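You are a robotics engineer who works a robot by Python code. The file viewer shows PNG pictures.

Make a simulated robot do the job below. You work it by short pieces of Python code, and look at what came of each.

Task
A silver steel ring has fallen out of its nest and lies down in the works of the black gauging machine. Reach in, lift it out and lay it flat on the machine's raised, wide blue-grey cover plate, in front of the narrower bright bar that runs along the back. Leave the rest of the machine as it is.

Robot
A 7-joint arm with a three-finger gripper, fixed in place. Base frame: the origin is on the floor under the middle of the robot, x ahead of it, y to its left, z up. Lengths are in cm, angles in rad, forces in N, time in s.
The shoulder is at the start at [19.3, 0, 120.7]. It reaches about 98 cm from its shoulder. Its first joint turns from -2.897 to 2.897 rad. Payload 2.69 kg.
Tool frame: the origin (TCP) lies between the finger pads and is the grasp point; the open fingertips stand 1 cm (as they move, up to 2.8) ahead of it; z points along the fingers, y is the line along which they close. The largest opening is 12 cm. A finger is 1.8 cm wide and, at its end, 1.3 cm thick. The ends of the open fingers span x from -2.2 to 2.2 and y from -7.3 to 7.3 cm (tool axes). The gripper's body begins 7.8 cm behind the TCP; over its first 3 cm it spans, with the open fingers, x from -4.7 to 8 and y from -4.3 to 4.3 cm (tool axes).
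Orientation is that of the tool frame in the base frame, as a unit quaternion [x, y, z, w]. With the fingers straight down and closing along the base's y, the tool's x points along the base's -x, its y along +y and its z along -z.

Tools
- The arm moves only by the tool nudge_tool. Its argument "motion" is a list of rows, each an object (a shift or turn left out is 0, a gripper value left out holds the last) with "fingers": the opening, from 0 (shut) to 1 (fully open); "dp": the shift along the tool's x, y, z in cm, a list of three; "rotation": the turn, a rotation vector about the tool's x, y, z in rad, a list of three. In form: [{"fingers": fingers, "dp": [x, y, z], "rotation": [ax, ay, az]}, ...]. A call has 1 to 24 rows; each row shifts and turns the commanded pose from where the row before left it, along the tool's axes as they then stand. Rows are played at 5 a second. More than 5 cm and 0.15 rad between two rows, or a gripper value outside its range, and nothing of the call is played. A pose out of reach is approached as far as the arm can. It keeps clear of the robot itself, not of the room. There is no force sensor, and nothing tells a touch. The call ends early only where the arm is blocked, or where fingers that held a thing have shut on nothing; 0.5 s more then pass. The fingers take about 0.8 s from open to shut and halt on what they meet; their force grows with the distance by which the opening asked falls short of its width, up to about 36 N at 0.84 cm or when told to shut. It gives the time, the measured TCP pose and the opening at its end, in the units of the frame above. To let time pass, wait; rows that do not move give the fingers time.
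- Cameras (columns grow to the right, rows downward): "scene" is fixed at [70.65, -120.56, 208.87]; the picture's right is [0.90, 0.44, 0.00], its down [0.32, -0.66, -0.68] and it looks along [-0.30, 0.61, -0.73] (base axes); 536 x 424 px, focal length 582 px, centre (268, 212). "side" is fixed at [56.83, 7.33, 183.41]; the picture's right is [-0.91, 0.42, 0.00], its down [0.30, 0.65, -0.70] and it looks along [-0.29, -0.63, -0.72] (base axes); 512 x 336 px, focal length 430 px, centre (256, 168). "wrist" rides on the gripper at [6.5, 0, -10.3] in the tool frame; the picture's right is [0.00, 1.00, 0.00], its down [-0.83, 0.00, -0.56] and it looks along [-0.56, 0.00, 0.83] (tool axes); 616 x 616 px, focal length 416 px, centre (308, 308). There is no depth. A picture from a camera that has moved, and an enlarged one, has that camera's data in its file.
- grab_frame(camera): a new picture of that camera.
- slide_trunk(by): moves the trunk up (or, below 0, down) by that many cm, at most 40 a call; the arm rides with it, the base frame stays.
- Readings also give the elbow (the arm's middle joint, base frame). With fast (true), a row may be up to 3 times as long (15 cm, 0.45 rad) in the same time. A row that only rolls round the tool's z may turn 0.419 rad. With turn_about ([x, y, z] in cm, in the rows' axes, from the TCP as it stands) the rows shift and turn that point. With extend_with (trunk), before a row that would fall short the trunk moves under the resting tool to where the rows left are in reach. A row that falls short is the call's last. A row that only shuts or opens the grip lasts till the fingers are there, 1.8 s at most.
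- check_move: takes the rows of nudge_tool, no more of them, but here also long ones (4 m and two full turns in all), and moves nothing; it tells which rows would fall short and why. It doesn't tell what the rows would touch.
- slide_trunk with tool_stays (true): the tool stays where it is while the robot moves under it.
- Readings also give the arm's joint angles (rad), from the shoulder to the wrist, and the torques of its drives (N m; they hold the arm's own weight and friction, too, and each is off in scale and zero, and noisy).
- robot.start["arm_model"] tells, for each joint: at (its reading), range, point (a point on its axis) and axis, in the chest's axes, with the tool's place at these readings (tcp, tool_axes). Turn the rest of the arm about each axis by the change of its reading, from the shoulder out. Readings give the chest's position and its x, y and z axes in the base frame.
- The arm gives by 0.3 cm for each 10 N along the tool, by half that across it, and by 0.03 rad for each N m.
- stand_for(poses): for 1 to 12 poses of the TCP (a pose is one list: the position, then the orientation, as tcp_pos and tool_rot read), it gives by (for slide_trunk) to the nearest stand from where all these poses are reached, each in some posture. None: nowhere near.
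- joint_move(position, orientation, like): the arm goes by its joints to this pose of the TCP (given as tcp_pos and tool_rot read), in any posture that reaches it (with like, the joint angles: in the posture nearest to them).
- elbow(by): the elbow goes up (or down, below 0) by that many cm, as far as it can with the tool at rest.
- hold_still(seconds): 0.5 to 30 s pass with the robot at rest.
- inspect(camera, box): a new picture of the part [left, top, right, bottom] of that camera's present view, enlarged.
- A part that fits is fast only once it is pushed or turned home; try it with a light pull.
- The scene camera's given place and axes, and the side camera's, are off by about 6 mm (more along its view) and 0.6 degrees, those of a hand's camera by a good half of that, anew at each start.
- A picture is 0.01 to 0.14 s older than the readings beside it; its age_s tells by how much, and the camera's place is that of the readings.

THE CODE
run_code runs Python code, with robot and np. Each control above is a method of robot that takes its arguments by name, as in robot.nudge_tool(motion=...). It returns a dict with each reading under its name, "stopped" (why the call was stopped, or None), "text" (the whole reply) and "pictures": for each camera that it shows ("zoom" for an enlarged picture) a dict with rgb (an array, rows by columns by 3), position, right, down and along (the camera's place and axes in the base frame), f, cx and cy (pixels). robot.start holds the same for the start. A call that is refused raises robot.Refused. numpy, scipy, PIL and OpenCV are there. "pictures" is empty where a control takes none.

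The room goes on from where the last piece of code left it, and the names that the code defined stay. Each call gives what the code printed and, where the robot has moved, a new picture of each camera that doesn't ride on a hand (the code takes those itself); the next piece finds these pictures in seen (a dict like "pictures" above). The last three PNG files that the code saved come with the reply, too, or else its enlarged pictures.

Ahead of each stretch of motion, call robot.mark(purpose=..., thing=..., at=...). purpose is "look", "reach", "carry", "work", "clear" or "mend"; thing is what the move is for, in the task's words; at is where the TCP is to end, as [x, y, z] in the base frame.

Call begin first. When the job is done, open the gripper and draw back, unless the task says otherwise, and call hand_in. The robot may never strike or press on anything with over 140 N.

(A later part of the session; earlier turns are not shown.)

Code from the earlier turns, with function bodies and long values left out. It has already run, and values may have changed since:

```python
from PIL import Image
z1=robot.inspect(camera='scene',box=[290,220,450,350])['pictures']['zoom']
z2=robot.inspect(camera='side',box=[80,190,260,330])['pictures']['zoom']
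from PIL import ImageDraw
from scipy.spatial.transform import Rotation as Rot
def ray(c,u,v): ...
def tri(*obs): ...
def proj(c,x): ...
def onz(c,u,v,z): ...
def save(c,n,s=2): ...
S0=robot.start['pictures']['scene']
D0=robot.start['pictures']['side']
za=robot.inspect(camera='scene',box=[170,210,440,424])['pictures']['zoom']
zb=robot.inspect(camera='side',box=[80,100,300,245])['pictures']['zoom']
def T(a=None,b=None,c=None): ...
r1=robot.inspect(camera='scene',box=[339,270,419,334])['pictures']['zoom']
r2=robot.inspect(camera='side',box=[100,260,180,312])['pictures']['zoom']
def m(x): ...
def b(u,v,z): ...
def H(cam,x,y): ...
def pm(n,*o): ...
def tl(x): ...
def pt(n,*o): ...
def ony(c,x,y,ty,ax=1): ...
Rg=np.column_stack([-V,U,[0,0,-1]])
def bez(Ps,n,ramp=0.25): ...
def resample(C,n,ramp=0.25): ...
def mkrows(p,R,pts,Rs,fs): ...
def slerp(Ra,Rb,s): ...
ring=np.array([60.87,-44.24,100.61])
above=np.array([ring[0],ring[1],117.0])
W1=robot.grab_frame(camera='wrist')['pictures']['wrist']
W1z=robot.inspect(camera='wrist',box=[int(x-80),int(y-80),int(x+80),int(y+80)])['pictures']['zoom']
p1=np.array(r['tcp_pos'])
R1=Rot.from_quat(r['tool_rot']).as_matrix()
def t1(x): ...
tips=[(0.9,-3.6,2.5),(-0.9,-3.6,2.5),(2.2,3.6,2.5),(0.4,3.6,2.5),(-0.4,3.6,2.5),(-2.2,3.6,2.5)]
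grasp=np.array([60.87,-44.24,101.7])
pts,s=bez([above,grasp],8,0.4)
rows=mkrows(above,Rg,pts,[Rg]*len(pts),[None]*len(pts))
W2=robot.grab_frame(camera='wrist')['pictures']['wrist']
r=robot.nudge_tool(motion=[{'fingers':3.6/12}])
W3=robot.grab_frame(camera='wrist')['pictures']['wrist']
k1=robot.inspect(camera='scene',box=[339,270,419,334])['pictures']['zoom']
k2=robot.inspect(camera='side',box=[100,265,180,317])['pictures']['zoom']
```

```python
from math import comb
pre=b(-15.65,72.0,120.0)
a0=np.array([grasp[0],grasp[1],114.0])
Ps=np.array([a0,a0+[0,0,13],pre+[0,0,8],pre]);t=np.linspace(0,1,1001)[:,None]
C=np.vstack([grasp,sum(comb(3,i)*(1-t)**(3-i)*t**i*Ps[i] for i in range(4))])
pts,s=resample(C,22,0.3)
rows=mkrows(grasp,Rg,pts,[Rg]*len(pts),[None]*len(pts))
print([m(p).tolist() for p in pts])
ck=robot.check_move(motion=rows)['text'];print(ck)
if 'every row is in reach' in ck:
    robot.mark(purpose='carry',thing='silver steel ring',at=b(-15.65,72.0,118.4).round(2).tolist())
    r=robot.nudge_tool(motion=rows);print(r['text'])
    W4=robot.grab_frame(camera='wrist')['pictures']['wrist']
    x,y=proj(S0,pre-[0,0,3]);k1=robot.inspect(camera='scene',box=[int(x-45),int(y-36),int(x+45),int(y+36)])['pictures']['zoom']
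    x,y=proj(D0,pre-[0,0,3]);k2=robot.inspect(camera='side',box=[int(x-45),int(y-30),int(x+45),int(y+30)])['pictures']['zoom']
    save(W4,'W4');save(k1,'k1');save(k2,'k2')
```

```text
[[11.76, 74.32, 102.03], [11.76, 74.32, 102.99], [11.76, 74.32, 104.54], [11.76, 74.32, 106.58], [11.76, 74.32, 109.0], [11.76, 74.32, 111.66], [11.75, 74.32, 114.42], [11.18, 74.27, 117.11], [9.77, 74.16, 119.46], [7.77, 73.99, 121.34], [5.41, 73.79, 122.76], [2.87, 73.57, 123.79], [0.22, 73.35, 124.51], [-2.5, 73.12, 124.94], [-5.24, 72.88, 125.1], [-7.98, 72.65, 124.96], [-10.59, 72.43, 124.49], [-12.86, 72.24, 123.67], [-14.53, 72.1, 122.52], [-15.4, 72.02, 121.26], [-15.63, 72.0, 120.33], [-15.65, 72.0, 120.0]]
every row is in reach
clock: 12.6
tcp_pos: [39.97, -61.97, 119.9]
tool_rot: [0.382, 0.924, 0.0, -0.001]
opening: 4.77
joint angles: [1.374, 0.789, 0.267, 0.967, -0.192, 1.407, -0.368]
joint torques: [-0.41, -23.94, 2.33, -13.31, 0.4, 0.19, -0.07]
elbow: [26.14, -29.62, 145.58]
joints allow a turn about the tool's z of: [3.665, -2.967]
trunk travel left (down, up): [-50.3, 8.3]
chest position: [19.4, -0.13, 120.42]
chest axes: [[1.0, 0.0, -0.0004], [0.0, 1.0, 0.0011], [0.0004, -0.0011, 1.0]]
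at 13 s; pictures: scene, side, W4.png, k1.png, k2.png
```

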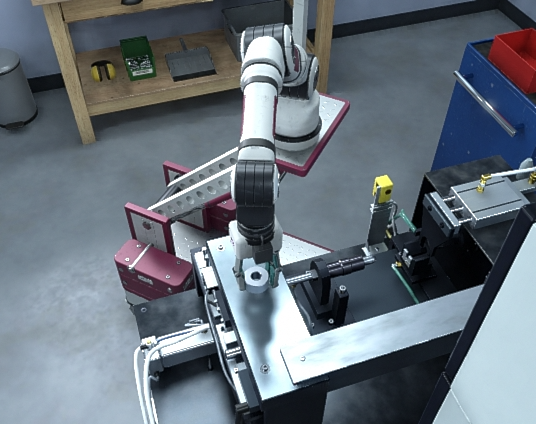

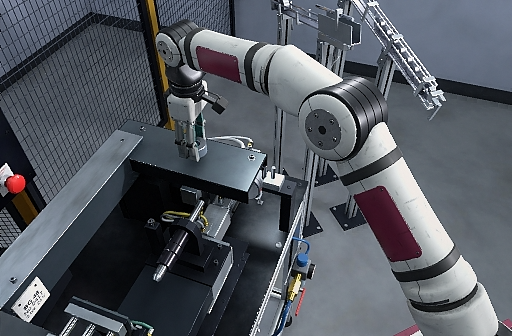

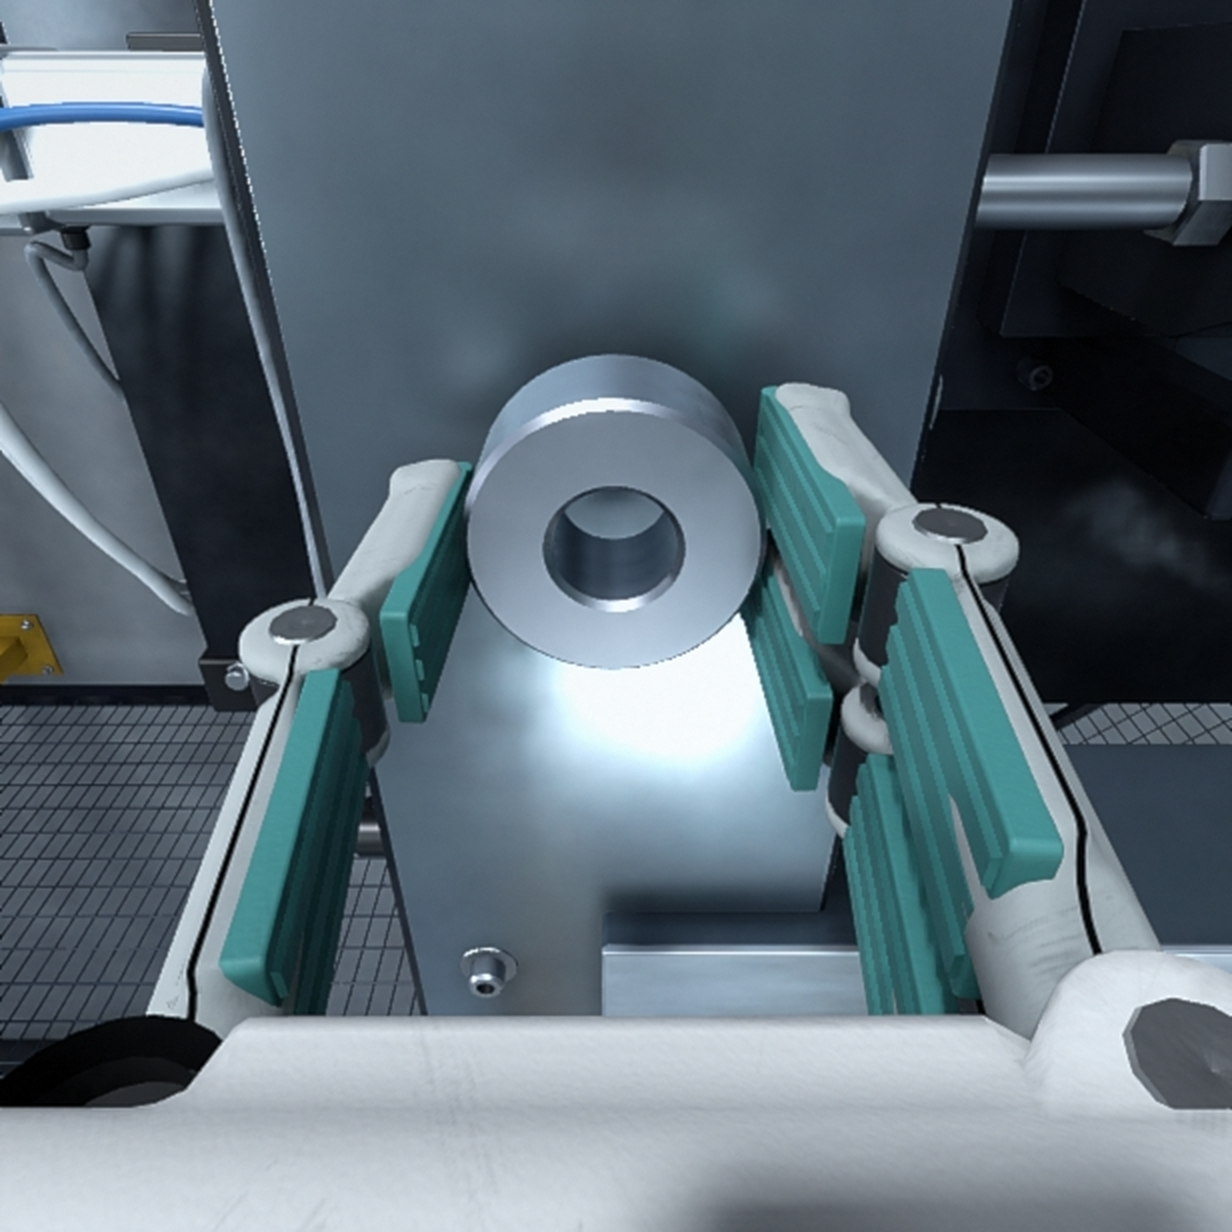

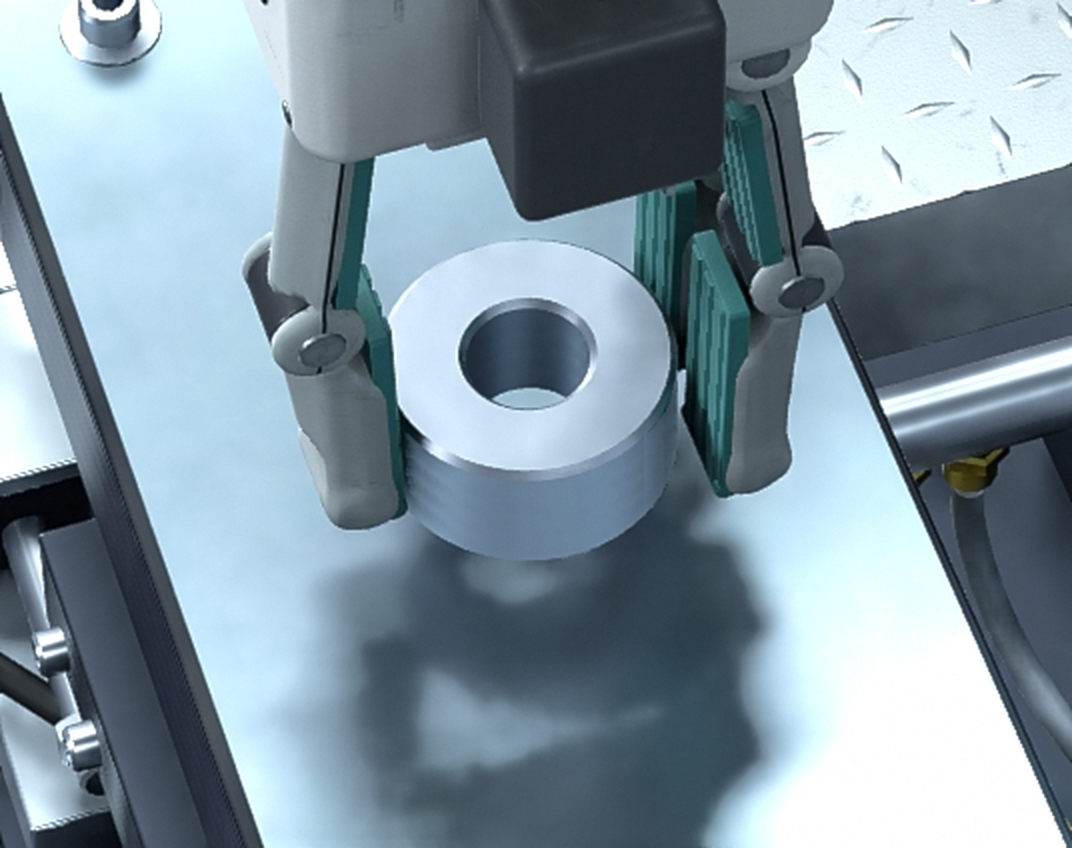

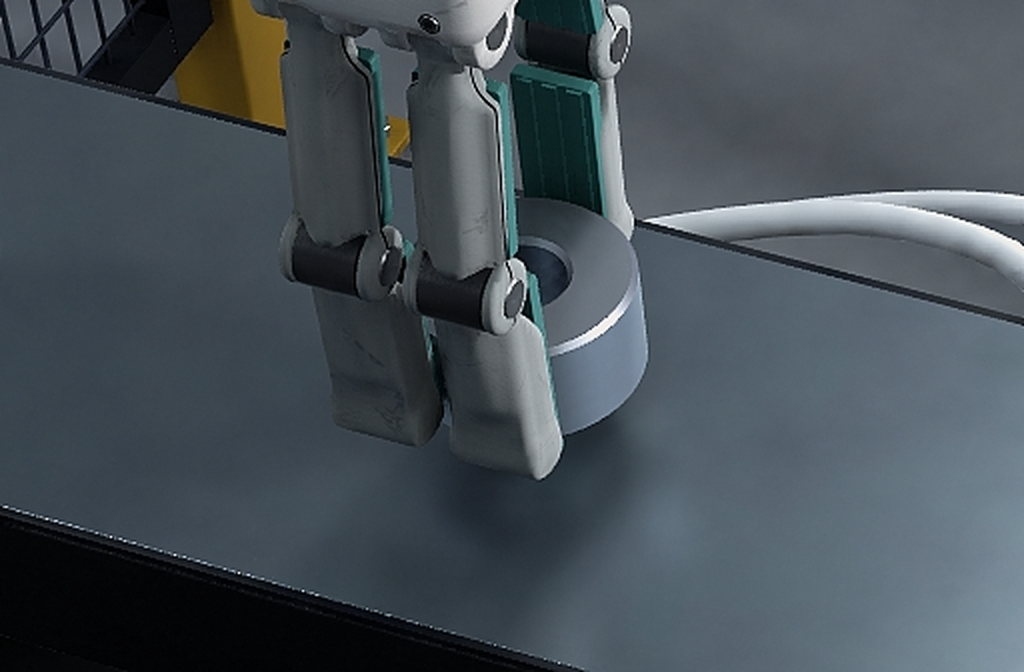

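```python
from scipy.optimize import least_squares
pm('ring top',H(k1,529,353),H(k2,524,270))
for n,a_,b_ in (('FL',(148,125),(864,253)),('FR',(367,70),(779,426)),('BL',(368,752),(228,91)),('washF',(202,154),(798,268)),('washB',(378,632),(290,138))):
    pm(n,H(za,*a_),H(zb,*b_))
pm('screwB',H(za,378,622),H(zb,290,127),H(W4,486,988))
pm('barFL',H(za,437,541),H(zb,295,171),H(W4,604,948))
for z in (114.6,114.9,115.2):
    print(z,'right edge',m(onz(W4,1010/2,5/2,z))[0],m(onz(W4,912/2,480/2,z))[0],m(onz(k1,1000/2,690/2,z))[0],m(onz(k2,300/2,590/2,z))[0],
      'left edge',m(onz(W4,215/2,5/2,z))[0],m(onz(k1,170/2,580/2,z))[0],m(onz(k2,800/2,269/2,z))[0])
c,e=tri(H(k1,529,353),H(k2,524,270))
c=onz(k1,529/2,353/2,c[2])
for h in (2.0,2.1,2.2,2.3,2.4): print(h,np.linalg.norm((onz(k1,530/2,561/2,c[2]-h)-c)[:2]))
```

```text
ring top [ 39.55 -61.9  118.9 ] [-15.8   71.74 118.9 ] [0.05, 0.05]
FL [ 25.03 -55.93 114.9 ] [-21.85  57.25 114.9 ] [0.22, 0.22]
FR [ 33.56 -47.32 114.88] [ -9.73  57.19 114.88] [0.09, 0.09]
BL [ 50.78 -81.79 114.59] [-21.93  93.74 114.59] [0.11, 0.11]
washF [ 28.48 -56.34 114.85] [-19.7   59.98 114.85] [0.16, 0.16]
washB [ 48.7  -76.58 114.6 ] [-19.71  88.59 114.6 ] [0.12, 0.12]
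screwB [ 48.75 -76.43 115.55] [-19.57  88.52 115.55] [0.23, 0.13, 0.27]
barFL [ 49.44 -72.03 116.16] [-15.97  85.89 116.16] [0.14, 0.04, 0.16]
114.6 right edge -9.64 -9.54 -9.76 -9.89 left edge -21.64 -21.96 -21.88
114.9 right edge -9.75 -9.66 -9.84 -9.65 left edge -21.52 -22.01 -21.59
115.2 right edge -9.87 -9.78 -9.93 -9.41 left edge -21.41 -22.05 -21.3
2.0 2.683281572999751
2.1 2.607259097213006
2.2 2.535705030164189
2.3 2.4686230980042247
2.4 2.4015411718311275
at 13 s; pictures: none, as the robot has not moved
```

```python
th=np.linspace(0,2*np.pi,721)
def circ(cam,c,rad,dz): return np.array([proj(cam,c+[rad*np.cos(a),rad*np.sin(a),-dz])*2 for a in th])
cw=onz(W4,614/2,549.5/2,118.8)
for zt in (118.6,118.7,118.8,118.9):
    cw=onz(W4,614/2,550/2,zt);q=circ(W4,cw,2.4,0.1)
    print(zt,q.min(0).round(),q.max(0).round(),[(h,circ(W4,cw,2.4,h).min(0)[1].round(1)) for h in (2.1,2.2,2.3,2.4)])
q=circ(k1,c,2.4,0.1);print(q.min(0).round(),q.max(0).round(),[(h,circ(k1,c,2.4,h).max(0)[1].round(1)) for h in (2.1,2.2,2.3,2.4)])
c2=onz(r2,473/2,345/2,100.6);q=circ(r2,c2,2.4,0.1);print(q.min(0).round(),q.max(0).round(),[(h,circ(r2,c2,2.4,h).max(0)[1].round(1)) for h in (2.1,2.2,2.3,2.4)])
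```

```text
118.6 [463. 401.] [765. 667.] [(2.1, np.float64(359.0)), (2.2, np.float64(357.2)), (2.3, np.float64(355.4)), (2.4, np.float64(353.7))]
118.7 [462. 399.] [767. 668.] [(2.1, np.float64(357.4)), (2.2, np.float64(355.6)), (2.3, np.float64(353.8)), (2.4, np.float64(352.0))]
118.8 [461. 398.] [768. 669.] [(2.1, np.float64(355.7)), (2.2, np.float64(353.9)), (2.3, np.float64(352.1)), (2.4, np.float64(350.3))]
118.9 [459. 396.] [769. 669.] [(2.1, np.float64(354.0)), (2.2, np.float64(352.2)), (2.3, np.float64(350.4)), (2.4, np.float64(348.6))]
[381. 239.] [677. 478.] [(2.1, np.float64(550.6)), (2.2, np.float64(554.1)), (2.3, np.float64(557.7)), (2.4, np.float64(561.2))]
[326. 218.] [621. 483.] [(2.1, np.float64(540.8)), (2.2, np.float64(543.7)), (2.3, np.float64(546.5)), (2.4, np.float64(549.4))]
at 13 s; pictures: none, as the robot has not moved
```

```python
place=pre-[0,0,1.85]
robot.mark(purpose='carry',thing='silver steel ring',at=place.round(2).tolist())
r=robot.nudge_tool(motion=[{'dp':[0,0,d]} for d in (0.6,0.6,0.4,0.25)]);print(r['text'])
W5=robot.grab_frame(camera='wrist')['pictures']['wrist']
x,y=proj(S0,pre-[0,0,3]);k1=robot.inspect(camera='scene',box=[int(x-45),int(y-36),int(x+45),int(y+36)])['pictures']['zoom']
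x,y=proj(D0,pre-[0,0,3]);k2=robot.inspect(camera='side',box=[int(x-45),int(y-30),int(x+45),int(y+30)])['pictures']['zoom']
save(W5,'W5');save(k1,'k1');save(k2,'k2')
```

```text
clock: 13.7
tcp_pos: [39.94, -62.07, 118.28]
tool_rot: [0.382, 0.924, 0.0, -0.001]
opening: 4.77
joint angles: [1.375, 0.792, 0.264, 1.005, -0.19, 1.365, -0.365]
joint torques: [0.49, -23.1, 2.64, -12.13, 0.33, -0.04, -0.03]
elbow: [26.31, -30.0, 145.36]
joints allow a turn about the tool's z of: [3.665, -2.967]
trunk travel left (down, up): [-50.3, 8.3]
chest position: [19.39, -0.12, 120.43]
chest axes: [[1.0, 0.0, -0.0004], [0.0, 1.0, 0.0011], [0.0004, -0.0011, 1.0]]
at 14 s; pictures: scene, side, W5.png, k1.png, k2.png
```

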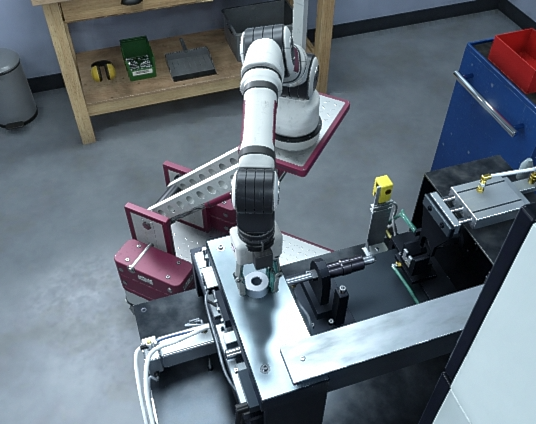

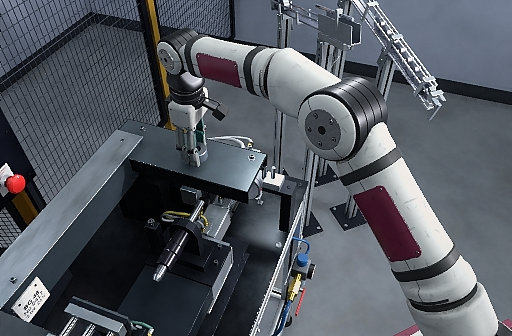

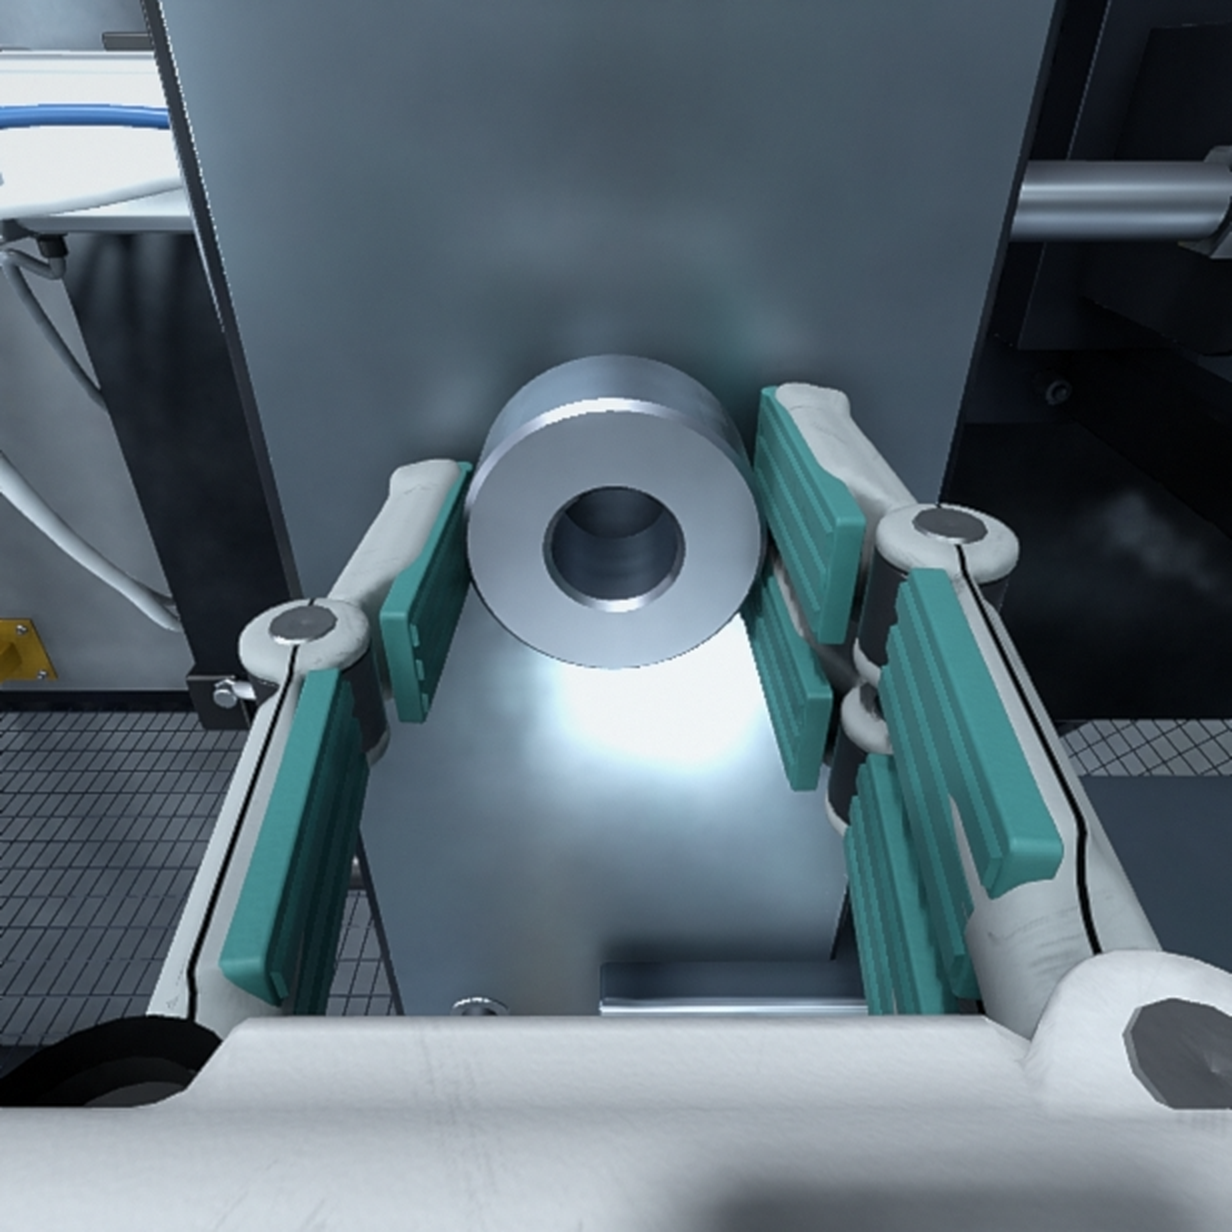

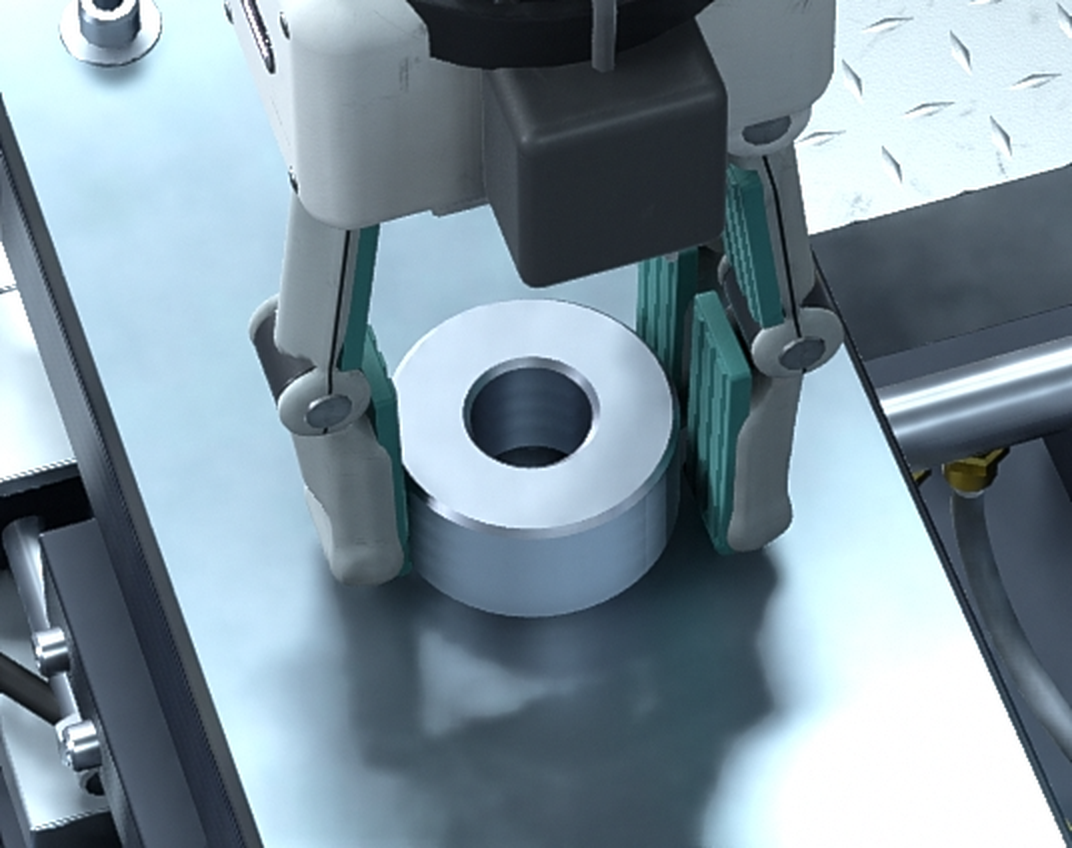

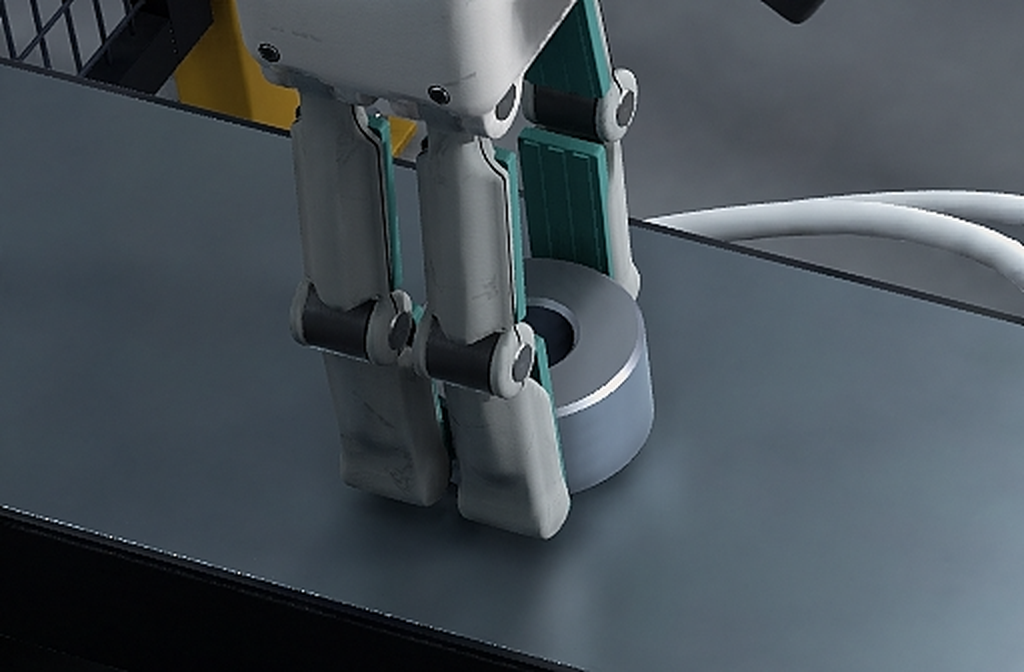

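```python
up=place+[0,0,15]
robot.mark(purpose='clear',thing='silver steel ring',at=up.round(2).tolist())
pts,s=bez([place,up],7,0.4)
rows=[{'fingers':0.62}]+mkrows(place,Rg,pts,[Rg]*7,[1.0]*7)
r=robot.nudge_tool(motion=rows);print(r['text'])
W6=robot.grab_frame(camera='wrist')['pictures']['wrist']
k1=robot.inspect(camera='scene',box=[170,210,440,424])['pictures']['zoom']
k2=robot.inspect(camera='side',box=[80,100,300,245])['pictures']['zoom']
save(W6,'W6');save(k1,'k1');save(k2,'k2')
```

```text
clock: 16.1
tcp_pos: [39.66, -61.71, 133.16]
tool_rot: [0.382, 0.924, 0.0, -0.002]
opening: 12.01
joint angles: [1.269, 0.986, 0.206, 0.164, -0.188, 1.995, -0.449]
joint torques: [0.27, -23.33, 0.91, -9.46, 0.24, 0.0, 0.06]
elbow: [30.54, -32.99, 139.21]
joints allow a turn about the tool's z of: [0.175, 0.0]
trunk travel left (down, up): [-50.3, 8.3]
chest position: [19.25, -0.13, 120.62]
chest axes: [[1.0, 0.0, -0.0003], [0.0, 1.0, 0.0011], [0.0003, -0.0011, 1.0]]
at 16 s; pictures: scene, side, W6.png, k1.png, k2.png
```

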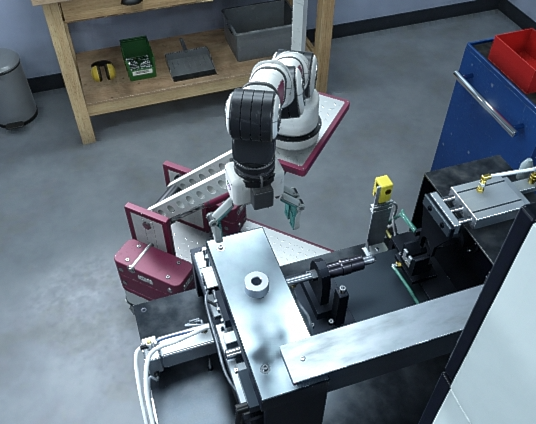

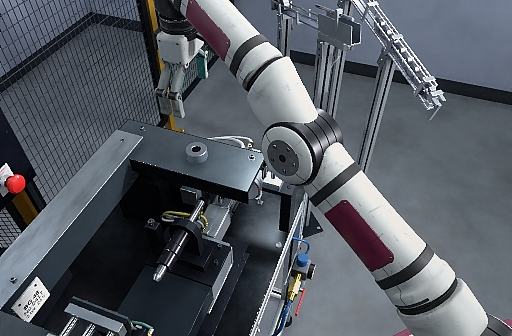

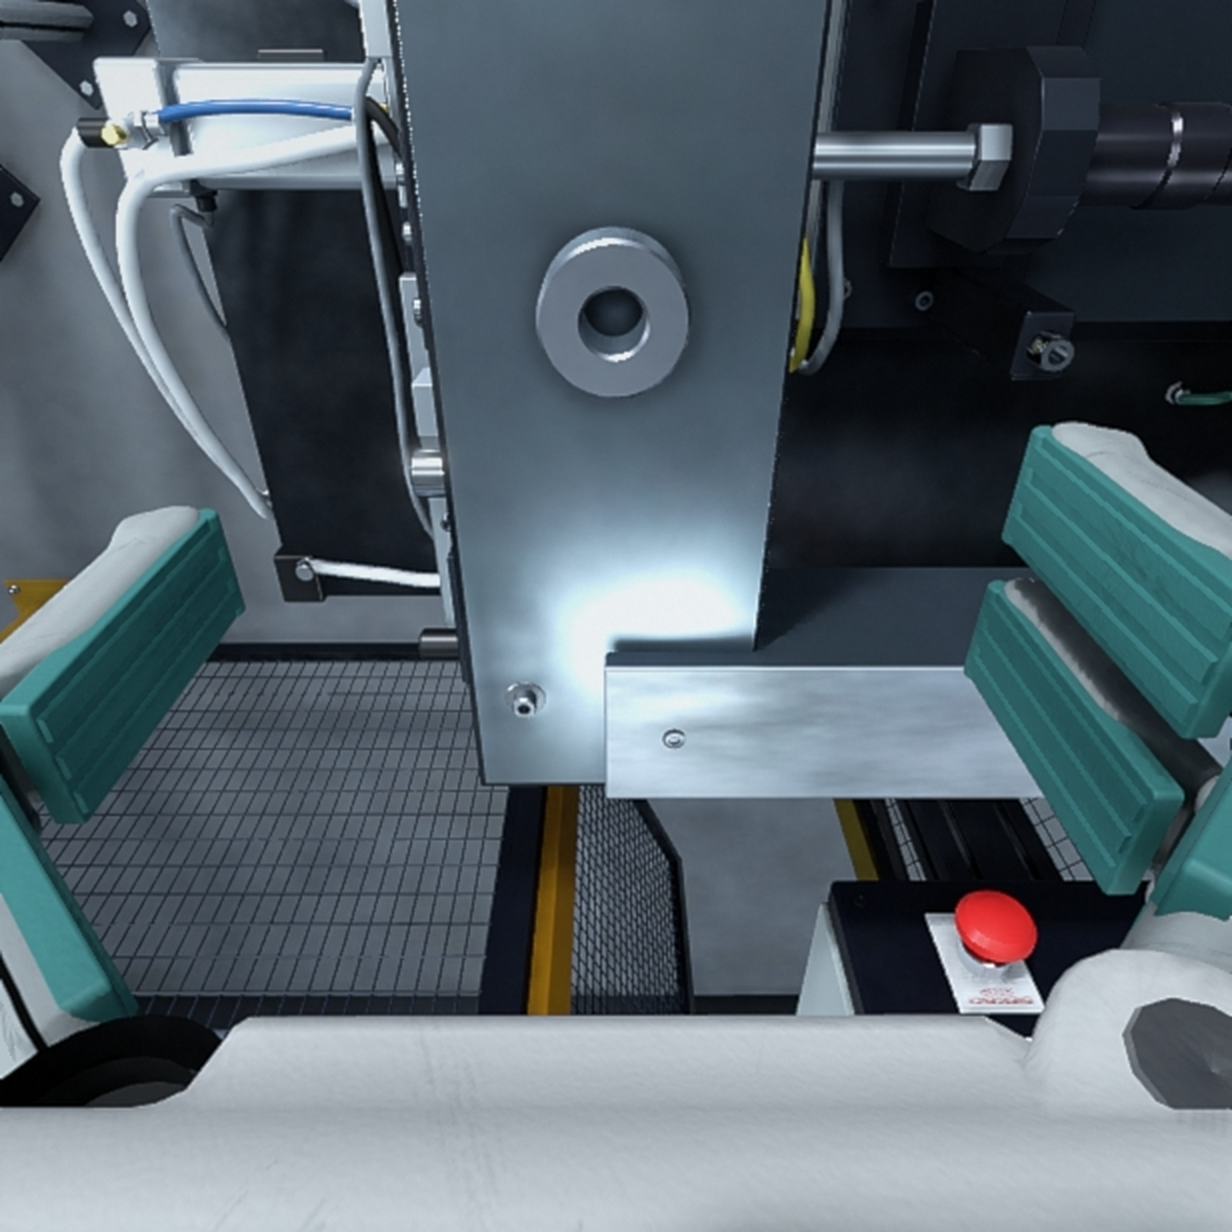

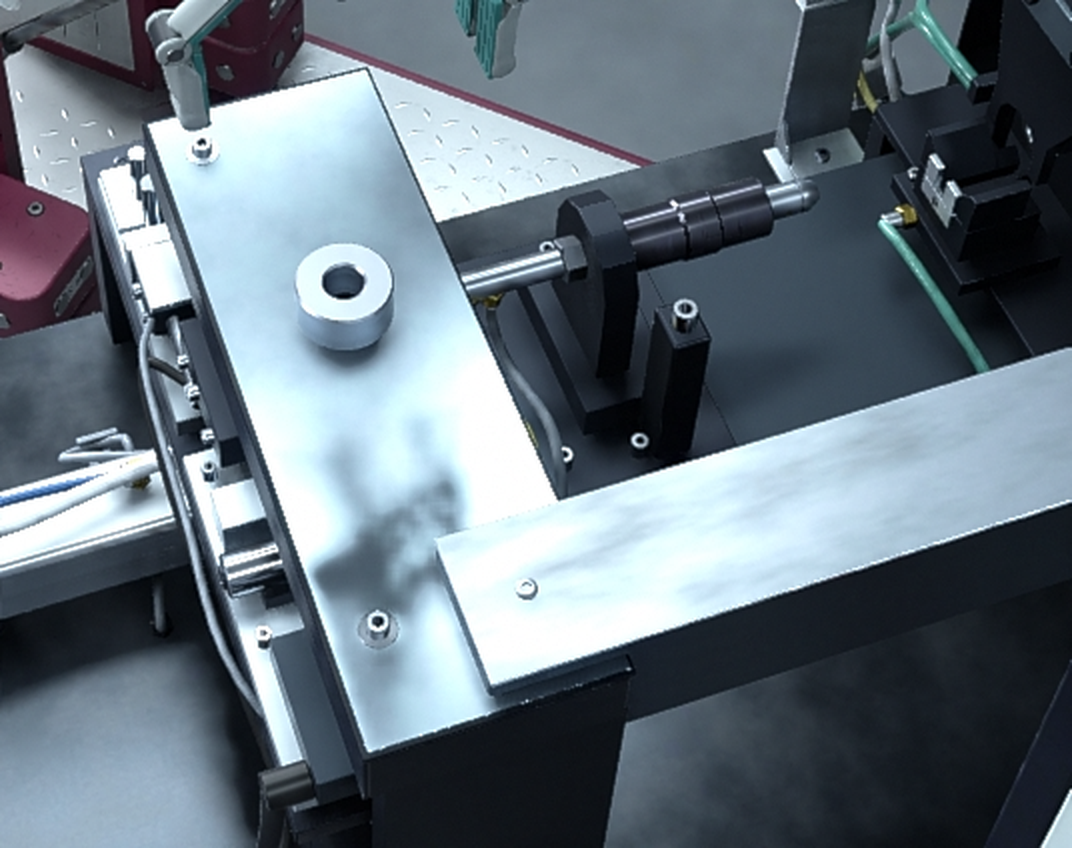

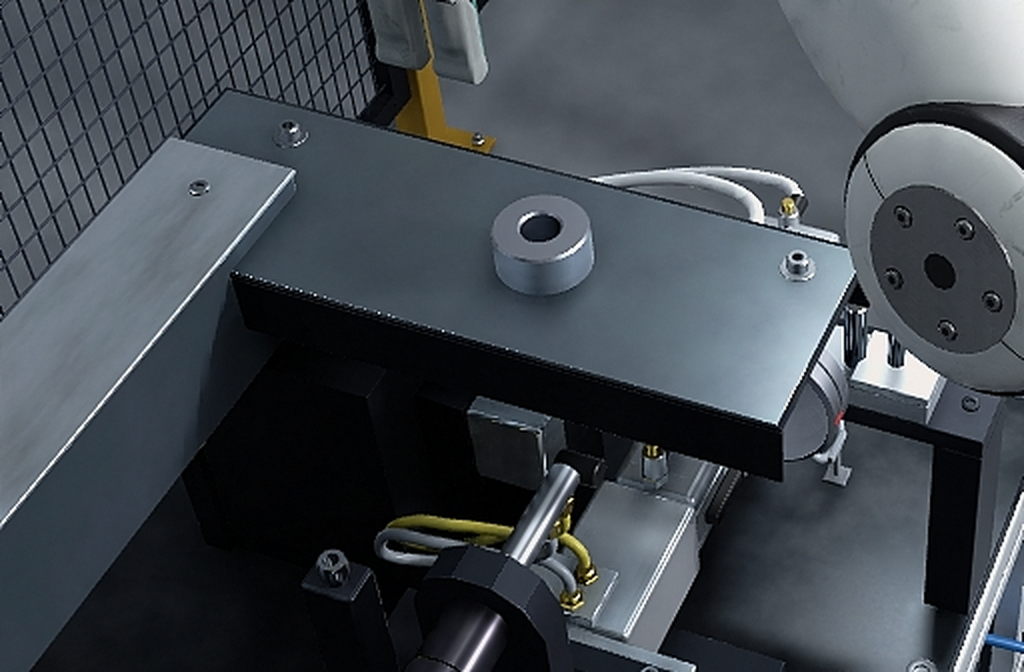

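Request:
hand_in()

```text
Handed in.
```

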